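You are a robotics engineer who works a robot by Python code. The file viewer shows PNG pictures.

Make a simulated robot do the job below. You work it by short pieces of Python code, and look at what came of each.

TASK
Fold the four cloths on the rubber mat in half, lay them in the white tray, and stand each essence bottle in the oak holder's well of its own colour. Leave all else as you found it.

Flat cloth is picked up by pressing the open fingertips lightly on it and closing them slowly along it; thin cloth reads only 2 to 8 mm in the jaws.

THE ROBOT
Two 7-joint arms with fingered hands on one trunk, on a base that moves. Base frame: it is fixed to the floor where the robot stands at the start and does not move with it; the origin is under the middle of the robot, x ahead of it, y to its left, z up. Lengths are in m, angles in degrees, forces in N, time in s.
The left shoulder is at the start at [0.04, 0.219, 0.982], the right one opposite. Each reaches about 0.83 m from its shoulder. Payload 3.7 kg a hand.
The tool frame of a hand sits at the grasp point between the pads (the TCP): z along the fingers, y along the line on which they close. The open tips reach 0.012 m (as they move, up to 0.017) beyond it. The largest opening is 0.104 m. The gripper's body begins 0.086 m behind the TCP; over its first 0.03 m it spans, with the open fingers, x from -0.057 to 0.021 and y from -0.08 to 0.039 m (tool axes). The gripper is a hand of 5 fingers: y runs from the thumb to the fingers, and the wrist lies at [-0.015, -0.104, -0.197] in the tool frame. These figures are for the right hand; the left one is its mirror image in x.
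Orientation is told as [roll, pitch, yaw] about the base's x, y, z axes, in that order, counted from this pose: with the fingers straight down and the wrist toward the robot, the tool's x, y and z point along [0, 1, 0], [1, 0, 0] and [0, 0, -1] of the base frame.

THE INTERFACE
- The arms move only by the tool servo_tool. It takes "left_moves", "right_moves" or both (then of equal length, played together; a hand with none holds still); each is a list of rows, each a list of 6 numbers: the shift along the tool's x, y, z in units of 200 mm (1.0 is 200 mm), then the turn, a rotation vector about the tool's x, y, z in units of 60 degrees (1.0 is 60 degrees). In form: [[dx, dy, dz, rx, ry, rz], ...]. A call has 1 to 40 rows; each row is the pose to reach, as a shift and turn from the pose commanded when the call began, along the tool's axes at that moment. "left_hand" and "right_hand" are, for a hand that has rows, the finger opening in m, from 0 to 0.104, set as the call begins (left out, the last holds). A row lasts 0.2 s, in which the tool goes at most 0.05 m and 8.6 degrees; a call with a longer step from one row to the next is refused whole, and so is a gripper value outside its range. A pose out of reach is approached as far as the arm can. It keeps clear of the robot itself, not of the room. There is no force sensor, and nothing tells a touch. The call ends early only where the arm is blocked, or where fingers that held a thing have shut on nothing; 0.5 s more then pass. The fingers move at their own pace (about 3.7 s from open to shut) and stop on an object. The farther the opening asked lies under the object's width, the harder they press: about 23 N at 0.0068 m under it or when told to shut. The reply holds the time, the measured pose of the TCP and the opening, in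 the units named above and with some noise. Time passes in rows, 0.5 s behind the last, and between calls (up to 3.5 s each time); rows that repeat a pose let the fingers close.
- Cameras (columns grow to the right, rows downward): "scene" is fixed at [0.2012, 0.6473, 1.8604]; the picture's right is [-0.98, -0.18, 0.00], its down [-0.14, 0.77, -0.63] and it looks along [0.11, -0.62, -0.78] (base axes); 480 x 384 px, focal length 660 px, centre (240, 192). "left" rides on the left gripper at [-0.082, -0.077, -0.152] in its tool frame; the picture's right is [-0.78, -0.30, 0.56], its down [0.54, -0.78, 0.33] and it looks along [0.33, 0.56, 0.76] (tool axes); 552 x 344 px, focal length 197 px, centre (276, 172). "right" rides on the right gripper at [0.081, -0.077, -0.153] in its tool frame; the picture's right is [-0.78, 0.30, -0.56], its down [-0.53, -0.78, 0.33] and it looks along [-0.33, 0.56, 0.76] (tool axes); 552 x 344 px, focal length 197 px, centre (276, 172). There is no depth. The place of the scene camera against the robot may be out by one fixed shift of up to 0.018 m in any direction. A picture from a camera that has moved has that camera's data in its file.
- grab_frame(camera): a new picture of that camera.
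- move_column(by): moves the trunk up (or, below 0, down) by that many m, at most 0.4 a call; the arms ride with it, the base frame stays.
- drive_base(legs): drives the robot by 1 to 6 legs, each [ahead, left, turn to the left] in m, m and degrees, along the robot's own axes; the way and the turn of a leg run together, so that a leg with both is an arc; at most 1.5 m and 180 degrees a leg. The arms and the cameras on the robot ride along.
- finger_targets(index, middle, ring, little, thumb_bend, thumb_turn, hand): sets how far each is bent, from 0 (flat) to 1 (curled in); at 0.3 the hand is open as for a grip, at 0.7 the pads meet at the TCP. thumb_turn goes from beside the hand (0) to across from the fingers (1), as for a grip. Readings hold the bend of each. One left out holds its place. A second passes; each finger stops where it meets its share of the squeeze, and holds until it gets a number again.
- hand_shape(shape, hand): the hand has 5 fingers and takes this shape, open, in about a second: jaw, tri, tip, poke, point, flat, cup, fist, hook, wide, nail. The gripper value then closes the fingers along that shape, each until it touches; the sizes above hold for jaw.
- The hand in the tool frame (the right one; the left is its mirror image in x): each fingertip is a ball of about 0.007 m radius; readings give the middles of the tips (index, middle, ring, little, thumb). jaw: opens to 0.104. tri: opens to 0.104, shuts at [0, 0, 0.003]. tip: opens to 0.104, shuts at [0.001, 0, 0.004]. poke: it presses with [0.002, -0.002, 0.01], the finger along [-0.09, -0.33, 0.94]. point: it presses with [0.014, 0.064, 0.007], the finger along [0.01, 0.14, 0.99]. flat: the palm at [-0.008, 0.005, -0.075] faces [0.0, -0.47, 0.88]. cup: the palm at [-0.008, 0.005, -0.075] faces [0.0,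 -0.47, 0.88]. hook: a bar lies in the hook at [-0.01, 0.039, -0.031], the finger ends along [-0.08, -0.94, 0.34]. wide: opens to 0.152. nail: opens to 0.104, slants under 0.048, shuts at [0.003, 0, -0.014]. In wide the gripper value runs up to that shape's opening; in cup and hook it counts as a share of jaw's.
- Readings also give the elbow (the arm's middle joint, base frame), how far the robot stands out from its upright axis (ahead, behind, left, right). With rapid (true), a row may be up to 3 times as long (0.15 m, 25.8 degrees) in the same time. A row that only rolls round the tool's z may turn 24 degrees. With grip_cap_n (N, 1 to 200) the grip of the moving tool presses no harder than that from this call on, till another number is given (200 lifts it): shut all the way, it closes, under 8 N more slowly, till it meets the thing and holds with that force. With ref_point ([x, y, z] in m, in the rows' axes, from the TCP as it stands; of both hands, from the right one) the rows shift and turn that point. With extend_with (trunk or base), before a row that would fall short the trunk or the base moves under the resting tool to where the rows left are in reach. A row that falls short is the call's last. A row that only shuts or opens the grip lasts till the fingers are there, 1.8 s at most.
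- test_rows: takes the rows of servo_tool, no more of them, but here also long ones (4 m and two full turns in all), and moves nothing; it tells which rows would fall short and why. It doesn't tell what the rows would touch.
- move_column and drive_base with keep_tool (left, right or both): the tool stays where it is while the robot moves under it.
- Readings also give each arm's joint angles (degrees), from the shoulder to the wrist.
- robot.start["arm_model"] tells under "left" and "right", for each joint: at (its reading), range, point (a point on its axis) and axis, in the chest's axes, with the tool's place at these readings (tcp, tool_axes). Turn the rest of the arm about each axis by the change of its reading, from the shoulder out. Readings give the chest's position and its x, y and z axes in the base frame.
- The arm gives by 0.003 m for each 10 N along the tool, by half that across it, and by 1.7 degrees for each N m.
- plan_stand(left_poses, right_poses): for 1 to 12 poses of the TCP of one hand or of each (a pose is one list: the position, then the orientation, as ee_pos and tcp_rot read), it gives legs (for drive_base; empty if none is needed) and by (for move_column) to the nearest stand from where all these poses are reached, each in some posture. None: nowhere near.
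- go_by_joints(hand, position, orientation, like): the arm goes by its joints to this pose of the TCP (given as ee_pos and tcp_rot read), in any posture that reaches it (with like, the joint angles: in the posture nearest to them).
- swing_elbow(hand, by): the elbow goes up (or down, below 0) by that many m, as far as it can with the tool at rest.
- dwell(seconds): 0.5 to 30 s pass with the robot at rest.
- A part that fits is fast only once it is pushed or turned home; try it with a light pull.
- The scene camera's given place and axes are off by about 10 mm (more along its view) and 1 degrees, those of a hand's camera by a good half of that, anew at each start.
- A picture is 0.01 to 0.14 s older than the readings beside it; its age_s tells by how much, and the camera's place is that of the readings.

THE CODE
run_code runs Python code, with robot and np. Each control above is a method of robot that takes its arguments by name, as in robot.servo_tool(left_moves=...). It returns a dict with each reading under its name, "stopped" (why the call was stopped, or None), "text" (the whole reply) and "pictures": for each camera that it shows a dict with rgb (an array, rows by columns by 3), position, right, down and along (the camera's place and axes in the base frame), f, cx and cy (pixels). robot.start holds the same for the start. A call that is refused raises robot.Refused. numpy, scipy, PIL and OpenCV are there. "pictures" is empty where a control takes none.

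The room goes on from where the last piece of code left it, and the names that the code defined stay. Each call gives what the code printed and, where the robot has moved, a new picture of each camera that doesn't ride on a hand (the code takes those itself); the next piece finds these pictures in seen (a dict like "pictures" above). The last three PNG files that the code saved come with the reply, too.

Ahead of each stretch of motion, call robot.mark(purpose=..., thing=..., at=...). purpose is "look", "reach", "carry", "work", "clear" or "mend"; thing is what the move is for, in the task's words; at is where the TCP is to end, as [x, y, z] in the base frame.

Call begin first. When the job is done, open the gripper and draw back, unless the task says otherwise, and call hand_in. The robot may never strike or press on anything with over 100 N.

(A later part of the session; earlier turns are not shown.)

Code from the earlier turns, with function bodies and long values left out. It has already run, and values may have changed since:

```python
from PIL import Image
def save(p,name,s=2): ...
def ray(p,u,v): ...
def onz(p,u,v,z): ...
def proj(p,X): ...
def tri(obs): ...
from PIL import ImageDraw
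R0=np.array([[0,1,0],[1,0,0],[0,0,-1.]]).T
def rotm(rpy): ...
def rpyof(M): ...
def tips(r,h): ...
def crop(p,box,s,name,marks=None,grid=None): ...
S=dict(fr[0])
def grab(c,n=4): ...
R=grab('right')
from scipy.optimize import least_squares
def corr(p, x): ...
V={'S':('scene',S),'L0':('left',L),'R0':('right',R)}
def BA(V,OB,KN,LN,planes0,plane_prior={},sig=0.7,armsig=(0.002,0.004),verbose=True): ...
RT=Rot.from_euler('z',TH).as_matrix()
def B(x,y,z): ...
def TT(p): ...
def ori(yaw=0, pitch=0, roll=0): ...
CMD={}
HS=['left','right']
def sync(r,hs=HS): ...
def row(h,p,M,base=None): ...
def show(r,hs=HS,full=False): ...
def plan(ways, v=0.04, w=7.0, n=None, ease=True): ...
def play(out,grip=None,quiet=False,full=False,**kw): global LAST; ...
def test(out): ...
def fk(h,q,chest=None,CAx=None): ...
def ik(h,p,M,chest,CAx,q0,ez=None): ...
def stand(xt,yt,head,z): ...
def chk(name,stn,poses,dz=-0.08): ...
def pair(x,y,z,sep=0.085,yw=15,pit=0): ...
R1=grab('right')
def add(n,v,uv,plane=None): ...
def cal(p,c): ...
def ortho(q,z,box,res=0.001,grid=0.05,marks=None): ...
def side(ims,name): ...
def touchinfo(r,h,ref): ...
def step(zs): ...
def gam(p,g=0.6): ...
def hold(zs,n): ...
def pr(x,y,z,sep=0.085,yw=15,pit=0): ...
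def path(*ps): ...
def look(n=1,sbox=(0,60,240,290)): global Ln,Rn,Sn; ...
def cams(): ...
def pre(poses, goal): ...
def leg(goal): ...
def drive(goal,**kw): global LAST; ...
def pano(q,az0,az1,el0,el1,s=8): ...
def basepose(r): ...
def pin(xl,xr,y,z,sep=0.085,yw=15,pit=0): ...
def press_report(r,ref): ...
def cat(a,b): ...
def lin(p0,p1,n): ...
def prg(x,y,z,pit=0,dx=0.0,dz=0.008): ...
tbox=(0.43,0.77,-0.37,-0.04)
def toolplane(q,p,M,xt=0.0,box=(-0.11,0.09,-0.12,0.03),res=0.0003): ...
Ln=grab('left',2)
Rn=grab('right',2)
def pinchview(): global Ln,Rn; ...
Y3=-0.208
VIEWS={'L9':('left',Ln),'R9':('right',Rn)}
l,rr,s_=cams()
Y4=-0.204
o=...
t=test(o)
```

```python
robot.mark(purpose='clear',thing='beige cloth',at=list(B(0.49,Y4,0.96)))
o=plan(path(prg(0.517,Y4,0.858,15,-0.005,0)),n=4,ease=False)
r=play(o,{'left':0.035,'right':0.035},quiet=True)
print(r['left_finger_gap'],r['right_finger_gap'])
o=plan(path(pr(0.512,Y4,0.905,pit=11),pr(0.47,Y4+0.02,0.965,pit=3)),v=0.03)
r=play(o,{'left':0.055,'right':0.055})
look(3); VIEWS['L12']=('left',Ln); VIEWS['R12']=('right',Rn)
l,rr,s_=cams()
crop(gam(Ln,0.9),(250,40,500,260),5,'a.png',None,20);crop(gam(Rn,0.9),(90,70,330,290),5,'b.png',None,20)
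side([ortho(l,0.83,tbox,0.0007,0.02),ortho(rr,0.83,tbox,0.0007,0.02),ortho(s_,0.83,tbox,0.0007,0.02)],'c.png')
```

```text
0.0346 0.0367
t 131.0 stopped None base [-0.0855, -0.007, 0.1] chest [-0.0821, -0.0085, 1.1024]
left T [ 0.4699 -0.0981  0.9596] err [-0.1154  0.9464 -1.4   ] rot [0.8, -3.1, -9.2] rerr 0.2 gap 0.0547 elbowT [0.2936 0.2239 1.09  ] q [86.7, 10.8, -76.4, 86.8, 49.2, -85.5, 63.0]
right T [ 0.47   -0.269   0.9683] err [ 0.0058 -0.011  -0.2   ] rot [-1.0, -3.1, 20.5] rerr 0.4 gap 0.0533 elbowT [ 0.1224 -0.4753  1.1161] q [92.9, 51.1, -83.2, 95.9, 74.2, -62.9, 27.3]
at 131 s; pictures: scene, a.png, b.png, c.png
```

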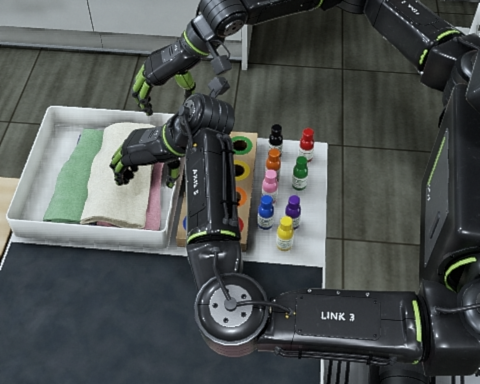

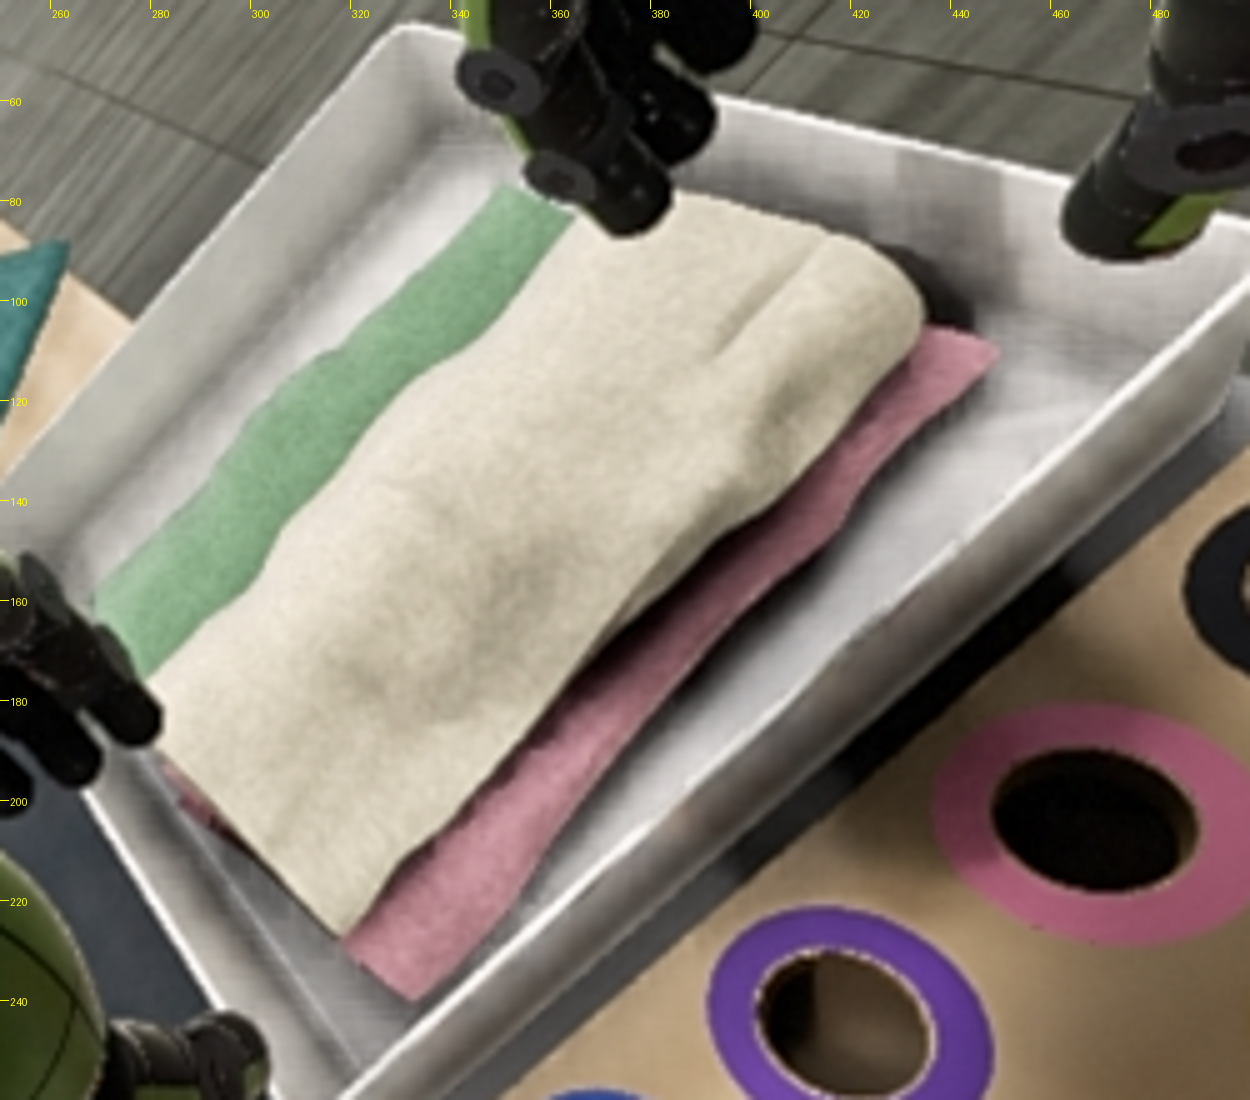

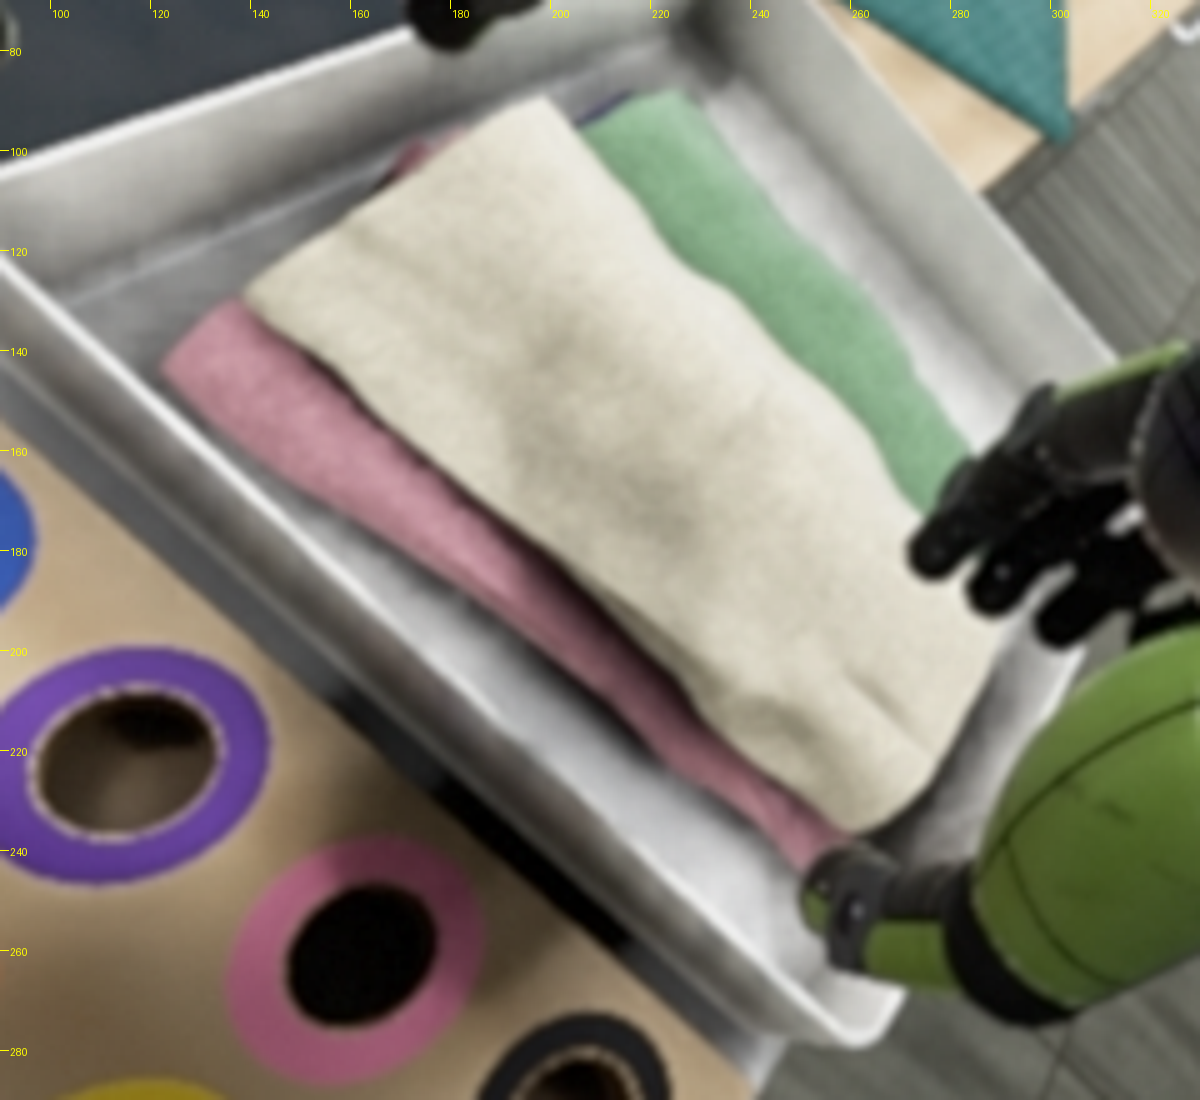

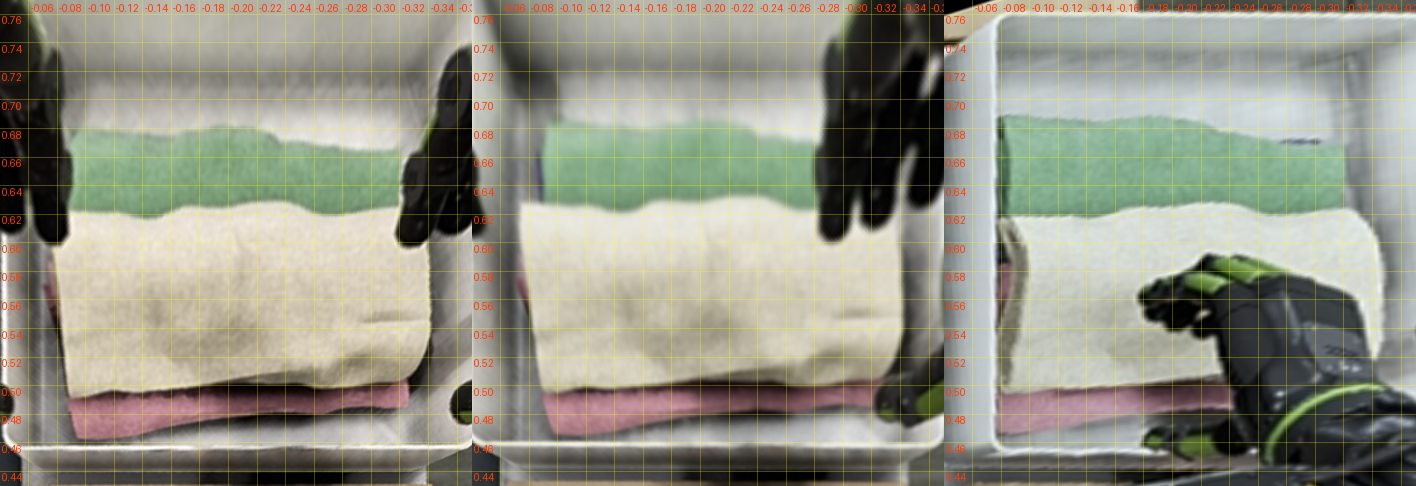

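```python
from scipy.ndimage import map_coordinates, gaussian_filter1d
def samp(q,P):
    uv=proj(q,P); im=q['rgb'].astype(float)
    ok=(uv[...,0]>2)&(uv[...,0]<im.shape[1]-2)&(uv[...,1]>2)&(uv[...,1]<im.shape[0]-2)
    return np.stack([map_coordinates(im[...,c],[uv[...,1]-0.5,uv[...,0]-0.5],order=3 if False else 1,mode='nearest') for c in range(3)],-1),ok
def circfit(pts,r0=None,c0=None):
    c0=np.mean(pts,0) if c0 is None else c0
    if r0 is None:
        s=least_squares(lambda x:np.linalg.norm(pts-x[:2],axis=1)-x[2],np.r_[c0,0.02],loss='cauchy',f_scale=0.0003); return s.x[:2],s.x[2],s.fun
    s=least_squares(lambda x:np.linalg.norm(pts-x[:2],axis=1)-r0,c0,loss='cauchy',f_scale=0.0003); return s.x[:2],r0,s.fun
def ringfit(q,c,z,r=0.026,w=0.004,fixr=False,N=72,it=3):
    c=np.array(c[:2],float)
    for k in range(it):
        a=np.arange(N)*2*np.pi/N; rs=np.arange(r-w,r+w,0.0001); D=np.stack([np.cos(a),np.sin(a)],-1)
        P2=c+D[:,None,:]*rs[None,:,None]; P=np.concatenate([P2,np.full(P2.shape[:2]+(1,),z)],-1)@RT.T
        I,ok=samp(q,P); G=np.linalg.norm(gaussian_filter1d(np.sqrt(I)*16,6,axis=1,order=1),axis=-1)
        j=G.argmax(1); good=ok.all(1)&(j>2)&(j<len(rs)-3)&(G.max(1)>0.35*np.percentile(G.max(1),70))
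        if good.sum()<12: return None
        pts=P2[np.arange(N),j][good]
        c,rf,res=circfit(pts,r if fixr else None,c); w=max(0.0022,w*0.7)
        if not fixr: r=float(np.clip(rf,r-0.002,r+0.002))
    inl=np.abs(res)<0.0006
    return c,rf,int(inl.sum()),float(np.sqrt(np.mean(res[inl]**2)))
W={'blue':(0.3975,-0.102),'purple':(0.3975,-0.170),'pink':(0.3975,-0.238),'black':(0.3975,-0.306),'red':(0.335,-0.102),'orange':(0.335,-0.170),'yellow':(0.335,-0.238),'green':(0.335,-0.306)}
ALL={**V,**VIEWS}
for v in ['S','R0','R1','R10','R12','L10','L12','R9','L9']:
    q=cal(ALL[v][1],ALL[v][0])
    for k,c in W.items():
        f=ringfit(q,c,0.828)
        if f and f[2]>30:
            g=ringfit(q,f[0],0.828,0.016,0.003)
            print(v,k,f[0],'R %.4f'%f[1],f[2],'%.5f'%f[3],'| hole',(np.round((g[0]-f[0])*1000,1),'%.4f'%g[1],g[2]) if g else None)
hb=(0.17,0.45,-0.36,-0.05)
side([ortho(cal(ALL['R12'][1],'right'),0.828,(0.29,0.45,-0.36,-0.05),0.0004,0.02)],'a.png')
crop(VIEWS['R9'][1],(0,130,250,344),5,'b.png',None,20)
```

```text
S blue [ 0.3983 -0.1022] R 0.0259 65 0.00029 | hole (array([-0.2,  0.5]), '0.0148', 58)
S purple [ 0.398  -0.1703] R 0.0261 67 0.00031 | hole (array([-0.2,  0.8]), '0.0149', 61)
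S pink [ 0.3976 -0.239 ] R 0.0268 57 0.00028 | hole (array([0.1, 1.1]), '0.0146', 53)
S black [ 0.3975 -0.3062] R 0.0247 46 0.00032 | hole (array([-0.1,  0. ]), '0.0144', 43)
S red [ 0.336 -0.102] R 0.0259 63 0.00030 | hole (array([0.1, 0.3]), '0.0148', 63)
S orange [ 0.3357 -0.1701] R 0.0261 62 0.00030 | hole (array([0. , 0.2]), '0.0149', 58)
S yellow [ 0.3358 -0.2379] R 0.0254 57 0.00034 | hole (array([-0.3, -0. ]), '0.0148', 57)
S green [ 0.3353 -0.3063] R 0.0261 66 0.00031 | hole (array([0.2, 0.2]), '0.0151', 53)
R0 blue [ 0.3971 -0.1001] R 0.0261 33 0.00007 | hole (array([-0.3, -0.6]), '0.0150', 31)
R0 purple [ 0.397  -0.1681] R 0.0263 72 0.00009 | hole (array([-0.3, -0.3]), '0.0151', 71)
R0 pink [ 0.3972 -0.2364] R 0.0270 72 0.00018 | hole (array([-0.5, -0.2]), '0.0151', 72)
R0 black [ 0.397  -0.3046] R 0.0255 72 0.00018 | hole (array([-2.5, -1.4]), '0.0160', 42)
R0 orange [ 0.3348 -0.1683] R 0.0263 51 0.00009 | hole (array([-0.3, -0.3]), '0.0154', 65)
R0 yellow [ 0.3348 -0.2364] R 0.0263 72 0.00020 | hole (array([-0.3, -0.2]), '0.0153', 72)
R0 green [ 0.3347 -0.3047] R 0.0261 72 0.00011 | hole (array([-0.3, -0.1]), '0.0148', 67)
R1 blue [ 0.3976 -0.1004] R 0.0258 72 0.00017 | hole (array([-0.1, -0.2]), '0.0148', 68)
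R1 purple [ 0.3978 -0.1686] R 0.0260 72 0.00017 | hole (array([-0.2, -0.4]), '0.0146', 68)
R1 pink [ 0.3979 -0.2369] R 0.0270 70 0.00023 | hole (array([-0.5, -0.3]), '0.0147', 68)
R1 black [ 0.3977 -0.305 ] R 0.0249 72 0.00028 | hole (array([-0.3, -0.1]), '0.0138', 63)
R1 red [ 0.3357 -0.1009] R 0.0258 35 0.00010 | hole (array([-0.1, -1. ]), '0.0143', 33)
R1 orange [ 0.3355 -0.1687] R 0.0261 72 0.00012 | hole (array([-0.3, -0.2]), '0.0150', 68)
R1 yellow [ 0.3358 -0.2367] R 0.0260 69 0.00032 | hole (array([-0.6, -0.6]), '0.0147', 69)
R1 green [ 0.3355 -0.305 ] R 0.0258 72 0.00016 | hole (array([-0.4, -0.2]), '0.0143', 60)
R10 blue [ 0.3991 -0.1012] R 0.0263 72 0.00009 | hole (array([-0.2, -0.3]), '0.0153', 71)
R10 purple [ 0.3989 -0.1698] R 0.0263 72 0.00009 | hole (array([-0.1, -0.3]), '0.0151', 72)
R10 pink [ 0.3986 -0.2384] R 0.0270 70 0.00020 | hole (array([0.1, 0.1]), '0.0151', 71)
R10 black [ 0.3983 -0.3068] R 0.0256 67 0.00019 | hole (array([-0.2,  0.1]), '0.0148', 67)
R10 orange [ 0.3363 -0.1696] R 0.0263 72 0.00010 | hole (array([-0.1, -0.1]), '0.0155', 70)
R10 yellow [ 0.3367 -0.2378] R 0.0260 36 0.00022 | hole (array([-0.4, -0.3]), '0.0152', 38)
R12 blue [ 0.3993 -0.1014] R 0.0263 72 0.00009 | hole (array([-0.2, -0.4]), '0.0153', 70)
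R12 purple [ 0.399 -0.17 ] R 0.0263 72 0.00009 | hole (array([-0.2, -0.2]), '0.0152', 72)
R12 pink [ 0.3988 -0.2386] R 0.0270 72 0.00018 | hole (array([ 0.3, -0. ]), '0.0150', 72)
R12 black [ 0.3984 -0.3069] R 0.0257 72 0.00015 | hole (array([-1.2,  1.8]), '0.0164', 47)
R12 orange [ 0.3366 -0.1698] R 0.0263 62 0.00011 | hole (array([-0.2,  0.1]), '0.0154', 71)
R12 yellow [ 0.3369 -0.238 ] R 0.0262 52 0.00024 | hole (array([-0.8, -0.3]), '0.0155', 67)
L10 blue [ 0.3972 -0.1018] R 0.0263 72 0.00010 | hole (array([-0.1, -0.1]), '0.0154', 72)
L10 purple [ 0.3973 -0.17  ] R 0.0264 72 0.00009 | hole (array([-0. , -0.2]), '0.0154', 67)
L10 pink [ 0.3976 -0.2382] R 0.0268 71 0.00016 | hole (array([-0. ,  0.1]), '0.0157', 71)
L10 black [ 0.3979 -0.3061] R 0.0260 34 0.00010 | hole (array([-3.6, -2.4]), '0.0195', 19)
L10 red [ 0.3351 -0.1019] R 0.0263 35 0.00010 | hole (array([-0. ,  0.1]), '0.0155', 34)
L10 orange [ 0.3352 -0.17  ] R 0.0263 56 0.00010 | hole (array([-0., -0.]), '0.0157', 72)
L12 blue [ 0.397  -0.1016] R 0.0263 72 0.00013 | hole (array([-0.2, -0.2]), '0.0154', 72)
L12 purple [ 0.3972 -0.1698] R 0.0264 72 0.00011 | hole (array([-0.2, -0.1]), '0.0154', 71)
L12 pink [ 0.3974 -0.2379] R 0.0268 71 0.00016 | hole (array([0.1, 0. ]), '0.0156', 71)
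L12 black [ 0.3977 -0.306 ] R 0.0261 50 0.00012 | hole (array([-1.4,  0.2]), '0.0165', 40)
L12 red [ 0.335  -0.1018] R 0.0262 36 0.00011 | hole (array([-0., -0.]), '0.0153', 37)
L12 orange [ 0.335  -0.1698] R 0.0263 72 0.00011 | hole (array([-0.1, -0. ]), '0.0157', 72)
L12 yellow [ 0.3355 -0.2381] R 0.0265 38 0.00016 | hole (array([0.1, 0.3]), '0.0156', 39)
R9 pink [ 0.399  -0.2386] R 0.0273 44 0.00007 | hole (array([-0.,  0.]), '0.0162', 55)
L9 purple [ 0.3949 -0.1701] R 0.0265 41 0.00007 | hole (array([0.1, 0. ]), '0.0158', 45)
at 131 s; pictures: a.png, b.png
```

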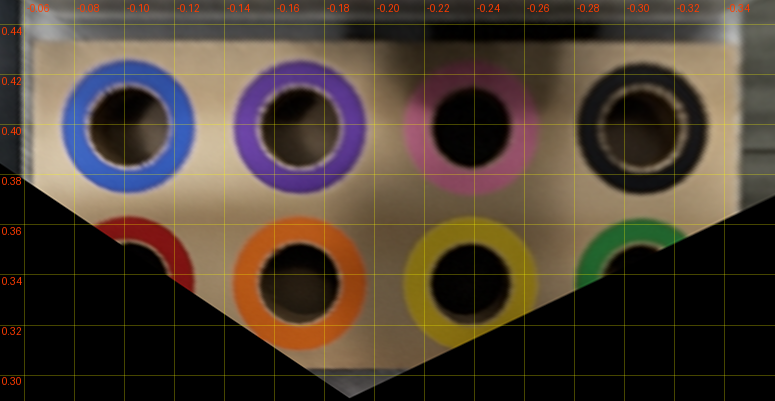

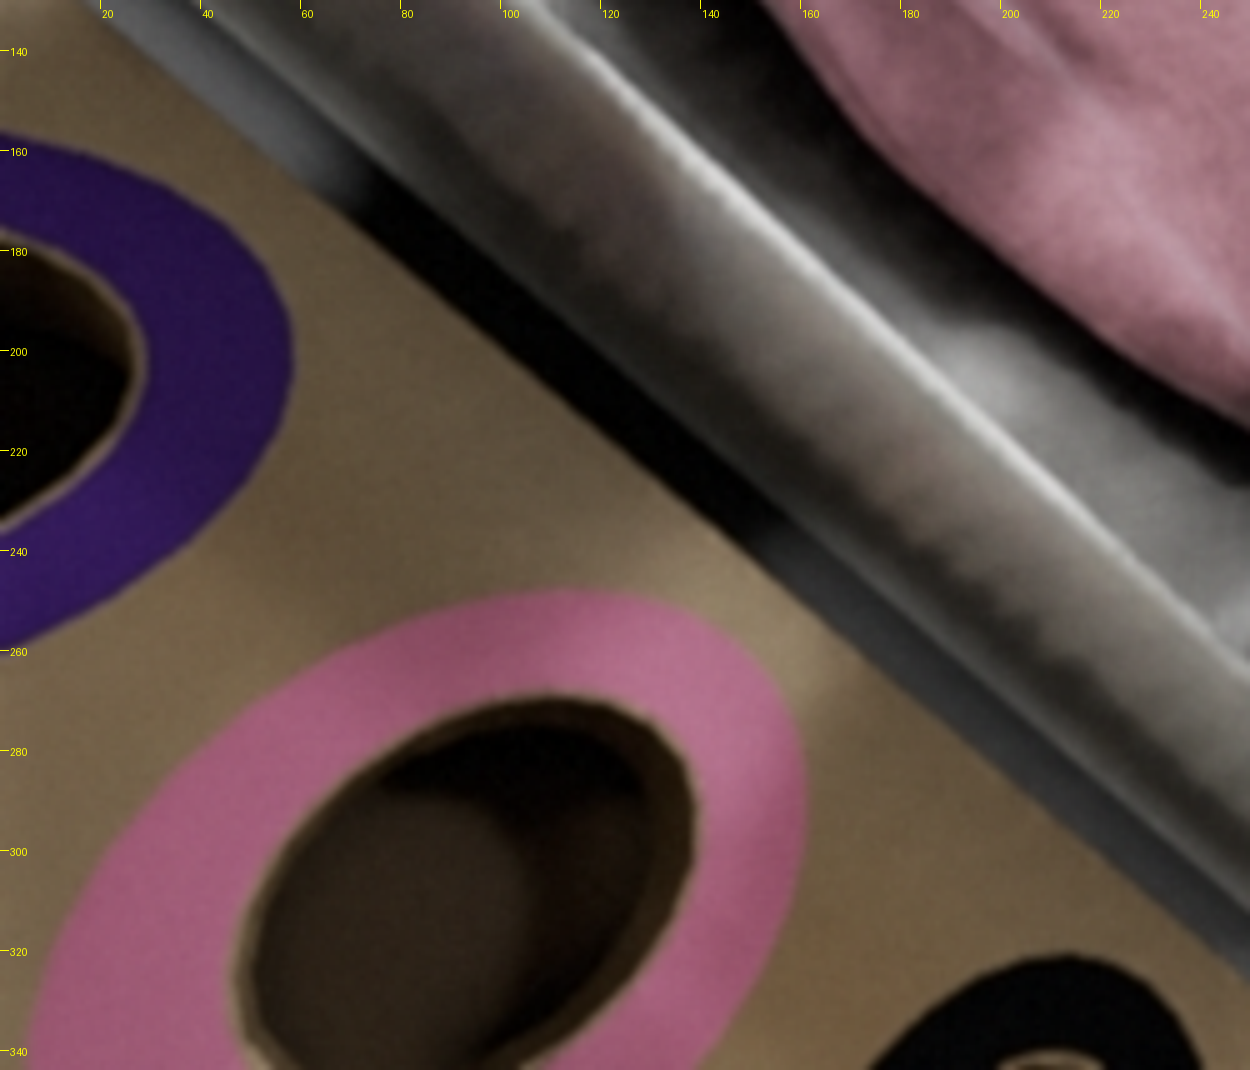

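```python
qS=cal(S,'scene')
caps={'black':(276.5,128.3),'red':(308.5,132.2),'orange':(274.2,152.7),'green':(301.8,160),'pink':(271,173.8),'blue':(266.8,199.4),'purple':(294.4,199.8),'yellow':(286.2,221)}
BT={k:TT(onz(qS,*uv,0.877))[:2] for k,uv in caps.items()}
for k in BT: print(k,BT[k])
def circ3(c,z,r,n=60):
    a=np.linspace(0,2*np.pi,n); return np.stack([c[0]+r*np.cos(a),c[1]+r*np.sin(a),np.full(n,z)],-1)@RT.T
def overlay(q,box,s,name,curves,g=0.8):
    x0,y0,x1,y1=box
    im=Image.fromarray(gam(q,g)['rgb']).crop(box).resize(((x1-x0)*s,(y1-y0)*s),Image.BICUBIC); d=ImageDraw.Draw(im)
    for P in curves:
        uv=(proj(q,P)-[x0,y0])*s
        for p in uv: d.point([tuple(p)],fill=(0,255,255)); d.point([(p[0]+1,p[1])],fill=(0,255,255))
    if name: im.save(name)
    return im
def bcurves(c,zb=0.802,Rb=0.0138,Rc=0.0098,H=0.075): return [circ3(c,zb,Rb),circ3(c,zb+0.046,Rb),circ3(c,zb+H,Rc),circ3(c,zb+H-0.016,Rc)]
cv=sum([bcurves(c) for c in BT.values()],[])
overlay(qS,(250,118,320,255),9,'a.png',cv)
overlay(cal(R1,'right'),(0,240,170,344),8,'b.png',cv)
overlay(cal(R0['rgb'] if False else R,'right'),(0,250,180,344),8,'c.png',cv)
```

```text
black [ 0.2617 -0.3155]
red [ 0.197  -0.3108]
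orange [ 0.2625 -0.2493]
green [ 0.208  -0.2354]
pink [ 0.2655 -0.195 ]
blue [ 0.2695 -0.1327]
purple [ 0.2185 -0.1366]
yellow [ 0.2314 -0.0869]
at 131 s; pictures: a.png, b.png, c.png
```

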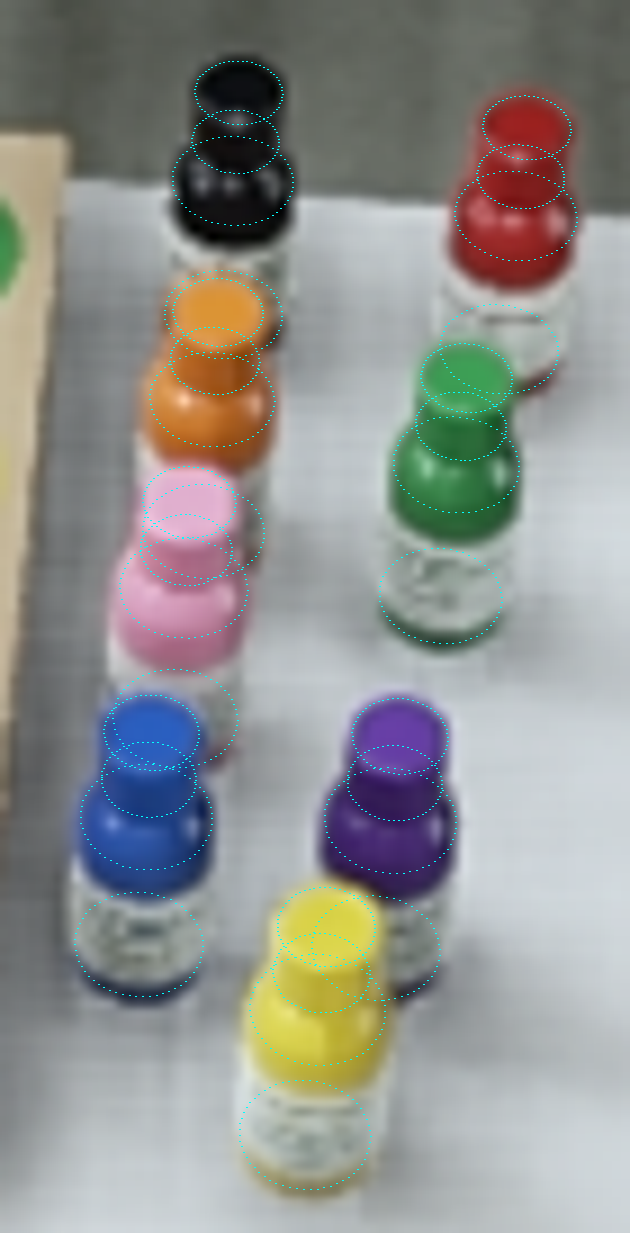

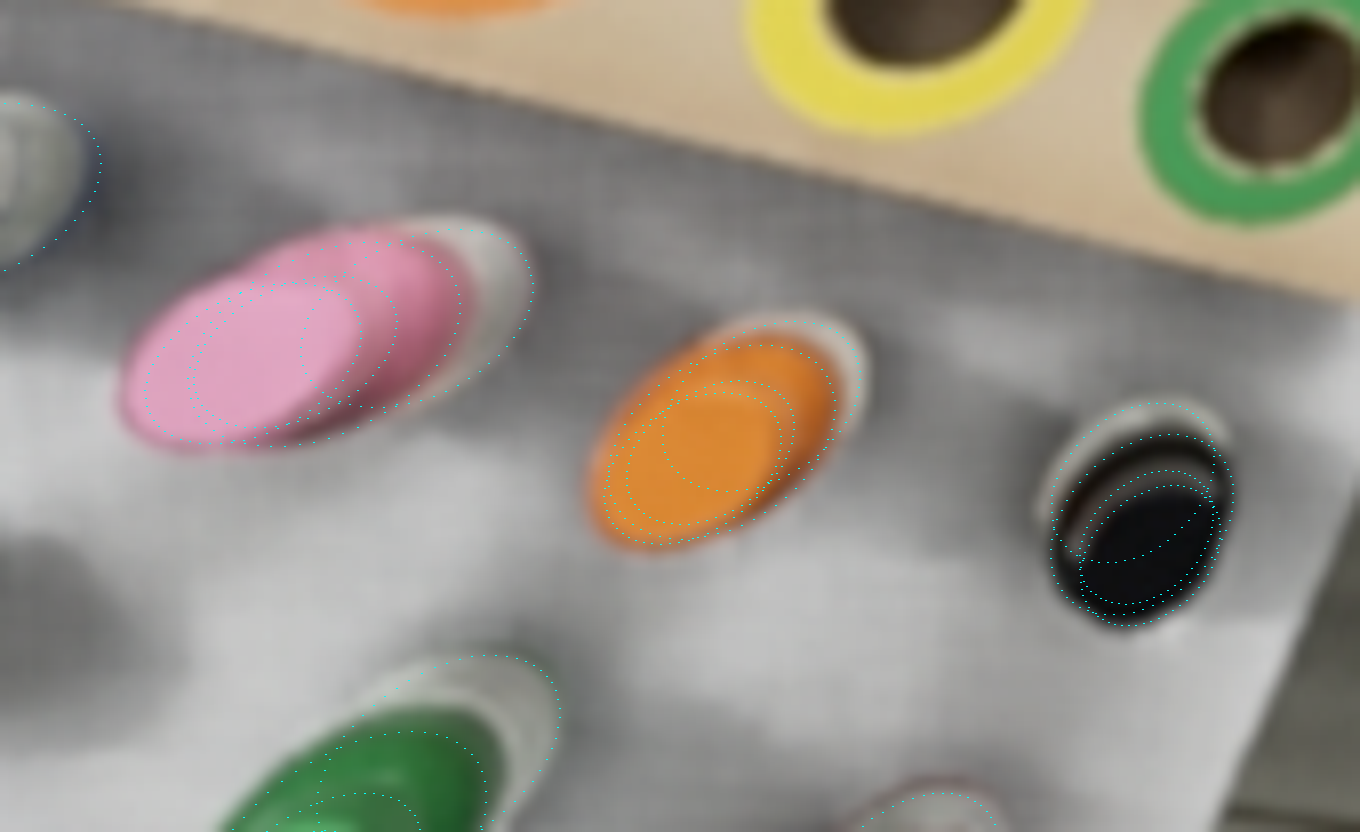

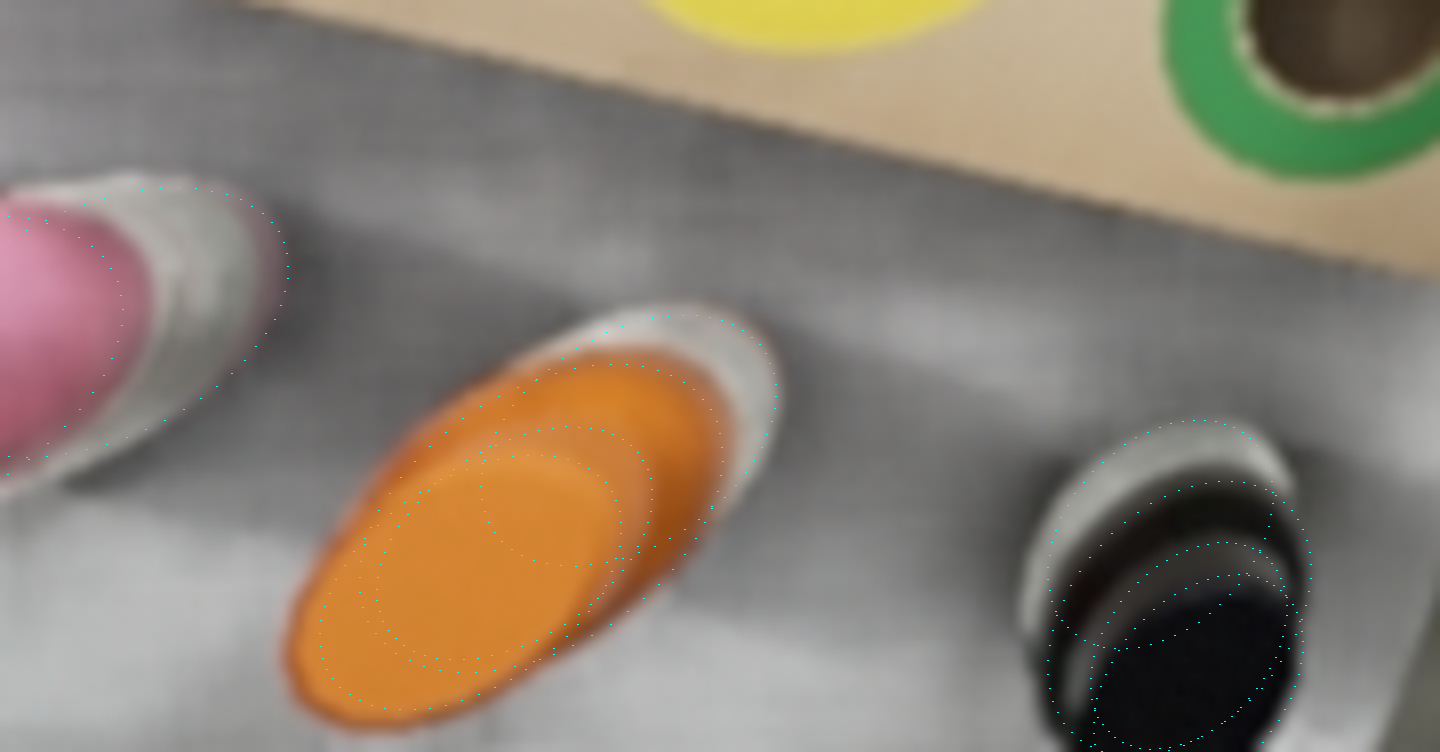

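```python
robot.mark(purpose='reach',thing='black essence bottle',at=list(B(*BT['black'],0.875)))
r=robot.hand_shape(shape='tri',hand='right'); LAST=r; show(r,['right'],True)
for yw in (45,60):
    M=ori(yw); print('yaw',yw)
    for seq in (['black','red','green','yellow'],):
        for k in seq:
            o={'right':[(B(*BT[k],0.97),M),(B(*BT[k],0.875),M),(B(*BT[k],0.97),M),(B(*W[k],0.97),M),(B(*W[k],0.88),M)]}
            t=robot.test_rows(right_moves=[row('right',*q) for q in o['right']]); print(k,t['text'].split('\n')[0])
c,A=stand(-0.085,0,0,1.102)
for yw in (45,60):
  for k in ('black','red','green','purple','yellow'):
    q,e,el=ik('right',B(*BT[k],0.875),ori(yw),c,A,np.array(LAST['right_joint angles']),1.07); print(yw,k,q.round(),round(e,3),TT(el))
```

```text
t 131.9 stopped None base [-0.0855, -0.007, 0.1] chest [-0.0823, -0.0085, 1.1024]
right T [ 0.4698 -0.269   0.9688] err [-0.1932  0.0089  0.3   ] rot [-1.0, -3.2, 20.5] rerr 0.4 gap 0.0979 elbowT [ 0.1224 -0.4753  1.1161] q [92.9, 51.1, -83.1, 95.9, 74.2, -62.9, 27.4]
    [0.31, 0.31, 0.93, 0.93, 0.33, 0.98] [[0.0095, 0.0569, 0.0033], [-0.0089, 0.0584, 0.0046], [-0.0243, -0.0087, -0.0516], [-0.0357, -0.0095, -0.0569], [-0.0003, -0.0582, 0.002]]
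yaw 45
black every row is in reach
red every row is in reach
green every row is in reach
yellow every row is in reach
yaw 60
black every row is in reach
red every row is in reach
green every row is in reach
yellow every row is in reach
45 black [ 30.  83. -33. 124.  94. -55. -16.] 0.0 [-0.0612 -0.5367  1.071 ]
45 red [ 124.  100. -128.  136.   93.  -55.  -17.] 0.0 [-0.1263 -0.5314  1.0706]
45 green [ 41.  83. -47. 142.  78. -54.   8.] 0.0 [-0.053  -0.5365  1.071 ]
45 purple [ 79.  60. -86. 142.  64. -60.  35.] 0.005 [ 0.0772 -0.5015  1.0708]
45 yellow [ 81.  48. -89. 141.  56. -64.  48.] 0.0 [ 0.135  -0.4629  1.07  ]
60 black [ 48.  81. -50. 118. 105. -60. -37.] 0.0 [-0.0442 -0.5359  1.0707]
60 red [ 138.   98. -142.  130.  104.  -60.  -36.] 0.0 [-0.1075 -0.5343  1.0708]
60 green [ 49.  81. -54. 137.  92. -55. -15.] 0.0 [-0.0436 -0.5359  1.0707]
60 purple [ 78.  62. -84. 140.  74. -55.  14.] 0.0 [ 0.0679 -0.506   1.07  ]
60 yellow [ 81.  50. -88. 136.  68. -57.  25.] 0.0 [ 0.1254 -0.4706  1.07  ]
at 132 s; pictures: scene
```

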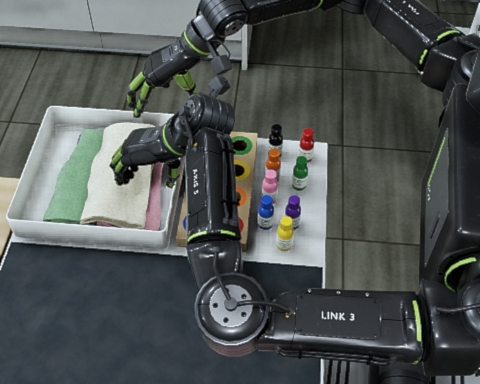

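```python
for stn in [(-0.17,0,0,1.102),(-0.19,-0.04,0,1.102),(-0.085,0,0,1.21)]:
  c,A=stand(*stn)
  for yw in (30,45):
    for k,P in [('black',BT['black']),('red',BT['red']),('purple',BT['purple']),('yellow',BT['yellow']),('wblue',W['blue']),('wblack',W['black'])]:
        q,e,el=ik('right',B(*P,0.875),ori(yw),c,A,np.array([70,50,-70,100,70,-55,10.]),stn[3]-0.06); print(stn,yw,k,q.round(),round(e,3))
```

```text
(-0.17, 0, 0, 1.102) 30 black [ 55.  70. -54. 113.  78. -60.   3.] 0.0
(-0.17, 0, 0, 1.102) 30 red [ 27.  78. -28. 127.  77. -60.   7.] 0.0
(-0.17, 0, 0, 1.102) 30 purple [ 72.  51. -77. 131.  55. -70.  46.] 0.0
(-0.17, 0, 0, 1.102) 30 yellow [ 75.  40. -80. 127.  53. -73.  52.] 0.0
(-0.17, 0, 0, 1.102) 30 wblue [ 77.  28. -76.  87.  64. -62.  23.] 0.0
(-0.17, 0, 0, 1.102) 30 wblack [ 72.  49. -67.  80.  82. -60.  -8.] 0.0
(-0.17, 0, 0, 1.102) 45 black [ 57.  69. -55. 107.  92. -61. -19.] 0.0
(-0.17, 0, 0, 1.102) 45 red [ 33.  77. -32. 121.  90. -61. -15.] 0.0
(-0.17, 0, 0, 1.102) 45 purple [ 71.  53. -75. 127.  67. -62.  24.] 0.0
(-0.17, 0, 0, 1.102) 45 yellow [ 75.  43. -79. 123.  63. -64.  31.] 0.0
(-0.17, 0, 0, 1.102) 45 wblue [ 77.  28. -75.  81.  77. -60.   0.] 0.0
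(-0.17, 0, 0, 1.102) 45 wblack [ 73.  46. -66.  72.  93. -64. -31.] 0.0
(-0.19, -0.04, 0, 1.102) 30 black [ 63.  64. -63. 112.  74. -60.  11.] 0.0
(-0.19, -0.04, 0, 1.102) 30 red [ 51.  72. -52. 127.  71. -61.  16.] 0.0
(-0.19, -0.04, 0, 1.102) 30 purple [ 75.  42. -80. 125.  54. -71.  50.] 0.0
(-0.19, -0.04, 0, 1.102) 30 yellow [ 77.  32. -82. 120.  52. -74.  54.] 0.0
(-0.19, -0.04, 0, 1.102) 30 wblue [ 77.  20. -76.  79.  63. -62.  23.] 0.0
(-0.19, -0.04, 0, 1.102) 30 wblack [ 74.  42. -69.  78.  79. -60.  -4.] 0.0
(-0.19, -0.04, 0, 1.102) 45 black [ 64.  63. -63. 106.  87. -60. -12.] 0.0
(-0.19, -0.04, 0, 1.102) 45 red [ 52.  72. -53. 121.  85. -60.  -6.] 0.0
(-0.19, -0.04, 0, 1.102) 45 purple [ 74.  44. -78. 122.  64. -63.  29.] 0.0
(-0.19, -0.04, 0, 1.102) 45 yellow [ 76.  34. -80. 117.  61. -65.  34.] 0.0
(-0.19, -0.04, 0, 1.102) 45 wblue [ 77.  20. -75.  73.  75. -60.   0.] 0.0
(-0.19, -0.04, 0, 1.102) 45 wblack [ 74.  40. -68.  69.  91. -63. -28.] 0.0
(-0.085, 0, 0, 1.21) 30 black [ 22.  80. -46. 123.  62. -39.  10.] 0.0
(-0.085, 0, 0, 1.21) 30 red [ 111.   93. -145.  134.   52.  -31.   19.] 0.0
(-0.085, 0, 0, 1.21) 30 purple [  74.   54. -111.  140.   22.  -60.   70.] 0.0
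(-0.085, 0, 0, 1.21) 30 yellow [  78.   40. -113.  136.   24.  -65.   78.] 0.0
(-0.085, 0, 0, 1.21) 30 wblue [  78.   36. -100.  103.   48.  -47.   49.] 0.0
(-0.085, 0, 0, 1.21) 30 wblack [ 69.  61. -87.  97.  76. -38.   3.] 0.0
(-0.085, 0, 0, 1.21) 45 black [ 28.  79. -51. 118.  83. -40. -20.] 0.0
(-0.085, 0, 0, 1.21) 45 red [ 113.   92. -145.  129.   79.  -30.  -16.] 0.0
(-0.085, 0, 0, 1.21) 45 purple [  72.   58. -106.  137.   34.  -48.   46.] 0.0
(-0.085, 0, 0, 1.21) 45 yellow [  77.   45. -109.  134.   31.  -52.   57.] 0.0
(-0.085, 0, 0, 1.21) 45 wblue [ 77.  37. -99.  99.  64. -40.  22.] 0.0
(-0.085, 0, 0, 1.21) 45 wblack [ 69.  59. -87.  90.  96. -41. -28.] 0.0
at 132 s; pictures: none, as the robot has not moved
```

```python
H3=(-0.18,-0.03,0.0)
r=drive(H3)
if not r['stopped']:
    MB=ori(45)
    ways={'left':[(B(0.385,0.02,0.955),ori(-33)),(B(0.39,0.10,0.935),ori(-48))],'right':[(B(0.29,-0.312,0.95),ori(38)),(B(*BT['black'],0.915),MB)]}
    o=plan(ways,v=0.03); t=test(o)
    if 'every row' in t['text']:
        r=play(o,{'right':0.04,'left':0.055},full=True)
        Ln=grab('left',3);Rn=grab('right',4);Sn=grab('scene',4)
        l,rr,s_=cams()
        tp=tips(r,'right')
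        cv=sum([bcurves(c,0.801,0.014,0.0103,0.077) for c in BT.values()],[])+[circ3(c,0.828,0.026) for c in W.values()]+[tp]
        overlay(rr,(60,60,380,344),4,'a.png',cv);overlay(l,(280,60,552,344),4,'b.png',cv);overlay(s_,(180,50,350,260),6,'c.png',cv)
```

```text
leg [-0.091 -0.039  0.04 ] base T [-0.1811 -0.0303  0.    ]
t 134.0 stopped None base [-0.1774, -0.0476, -0.3] chest [-0.1742, -0.0481, 1.1026]
left T [ 0.3745 -0.127   0.9605] err [-0.243   1.3654 -0.5   ] rot [1.1, -3.2, -9.2] rerr 0.4 gap 0.0547 elbowT [0.1983 0.1943 1.0901] q [86.8, 10.8, -76.4, 86.7, 49.3, -85.6, 62.8]
right T [ 0.3754 -0.2979  0.9691] err [0.3226 0.5373 0.6   ] rot [-1.1, -3.2, 20.6] rerr 0.5 gap 0.1026 elbowT [ 0.0279 -0.5052  1.116 ] q [92.9, 51.0, -83.1, 95.8, 74.2, -62.9, 27.3]
every row is in reach
left fingertips at the last pose, as now bent (base frame): [[0.4, 0.112, 0.931], [0.411, 0.125, 0.931], [0.423, 0.137, 0.935], [0.434, 0.147, 0.947], [0.352, 0.164, 0.932]]
right fingertips at the last pose, as now bent (base frame): [[0.322, -0.237, 0.912], [0.337, -0.247, 0.911], [0.307, -0.308, 0.97], [0.315, -0.316, 0.977], [0.255, -0.332, 0.913]]
t 136.5 stopped None base [-0.1773, -0.0476, -0.2] chest [-0.1742, -0.0469, 1.1025]
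left T [0.3903 0.1021 0.9353] err [0.2745 2.1431 0.3   ] rot [0.4, -0.3, -42.3] rerr 0.5 gap 0.0547 elbowT [0.1229 0.3877 1.0608] q [77.0, 48.3, -65.6, 93.5, 81.7, -67.5, -0.2]
    [0.49, 0.49, 0.49, 0.49, 0.48, 1.0] [[-0.0061, 0.035, 0.0047], [0.0108, 0.0339, 0.0033], [0.0282, 0.0352, -0.0002], [0.0436, 0.0368, -0.012], [0.0002, -0.0355, 0.0028]]
right T [ 0.262  -0.3145  0.915 ] err [0.2554 1.0232 0.    ] rot [-0.4, -0.2, 50.5] rerr 0.5 gap 0.04 elbowT [-0.0547 -0.5495  1.0909] q [83.4, 68.1, -79.9, 109.3, 95.3, -57.8, -11.4]
    [0.55, 0.54, 0.95, 0.96, 0.55, 1.0] [[0.0084, 0.027, 0.0044], [-0.009, 0.0263, 0.0039], [-0.0249, -0.0067, -0.0549], [-0.0355, -0.0077, -0.0623], [0.0004, -0.0286, 0.0039]]
at 137 s; pictures: scene, a.png, b.png, c.png
```

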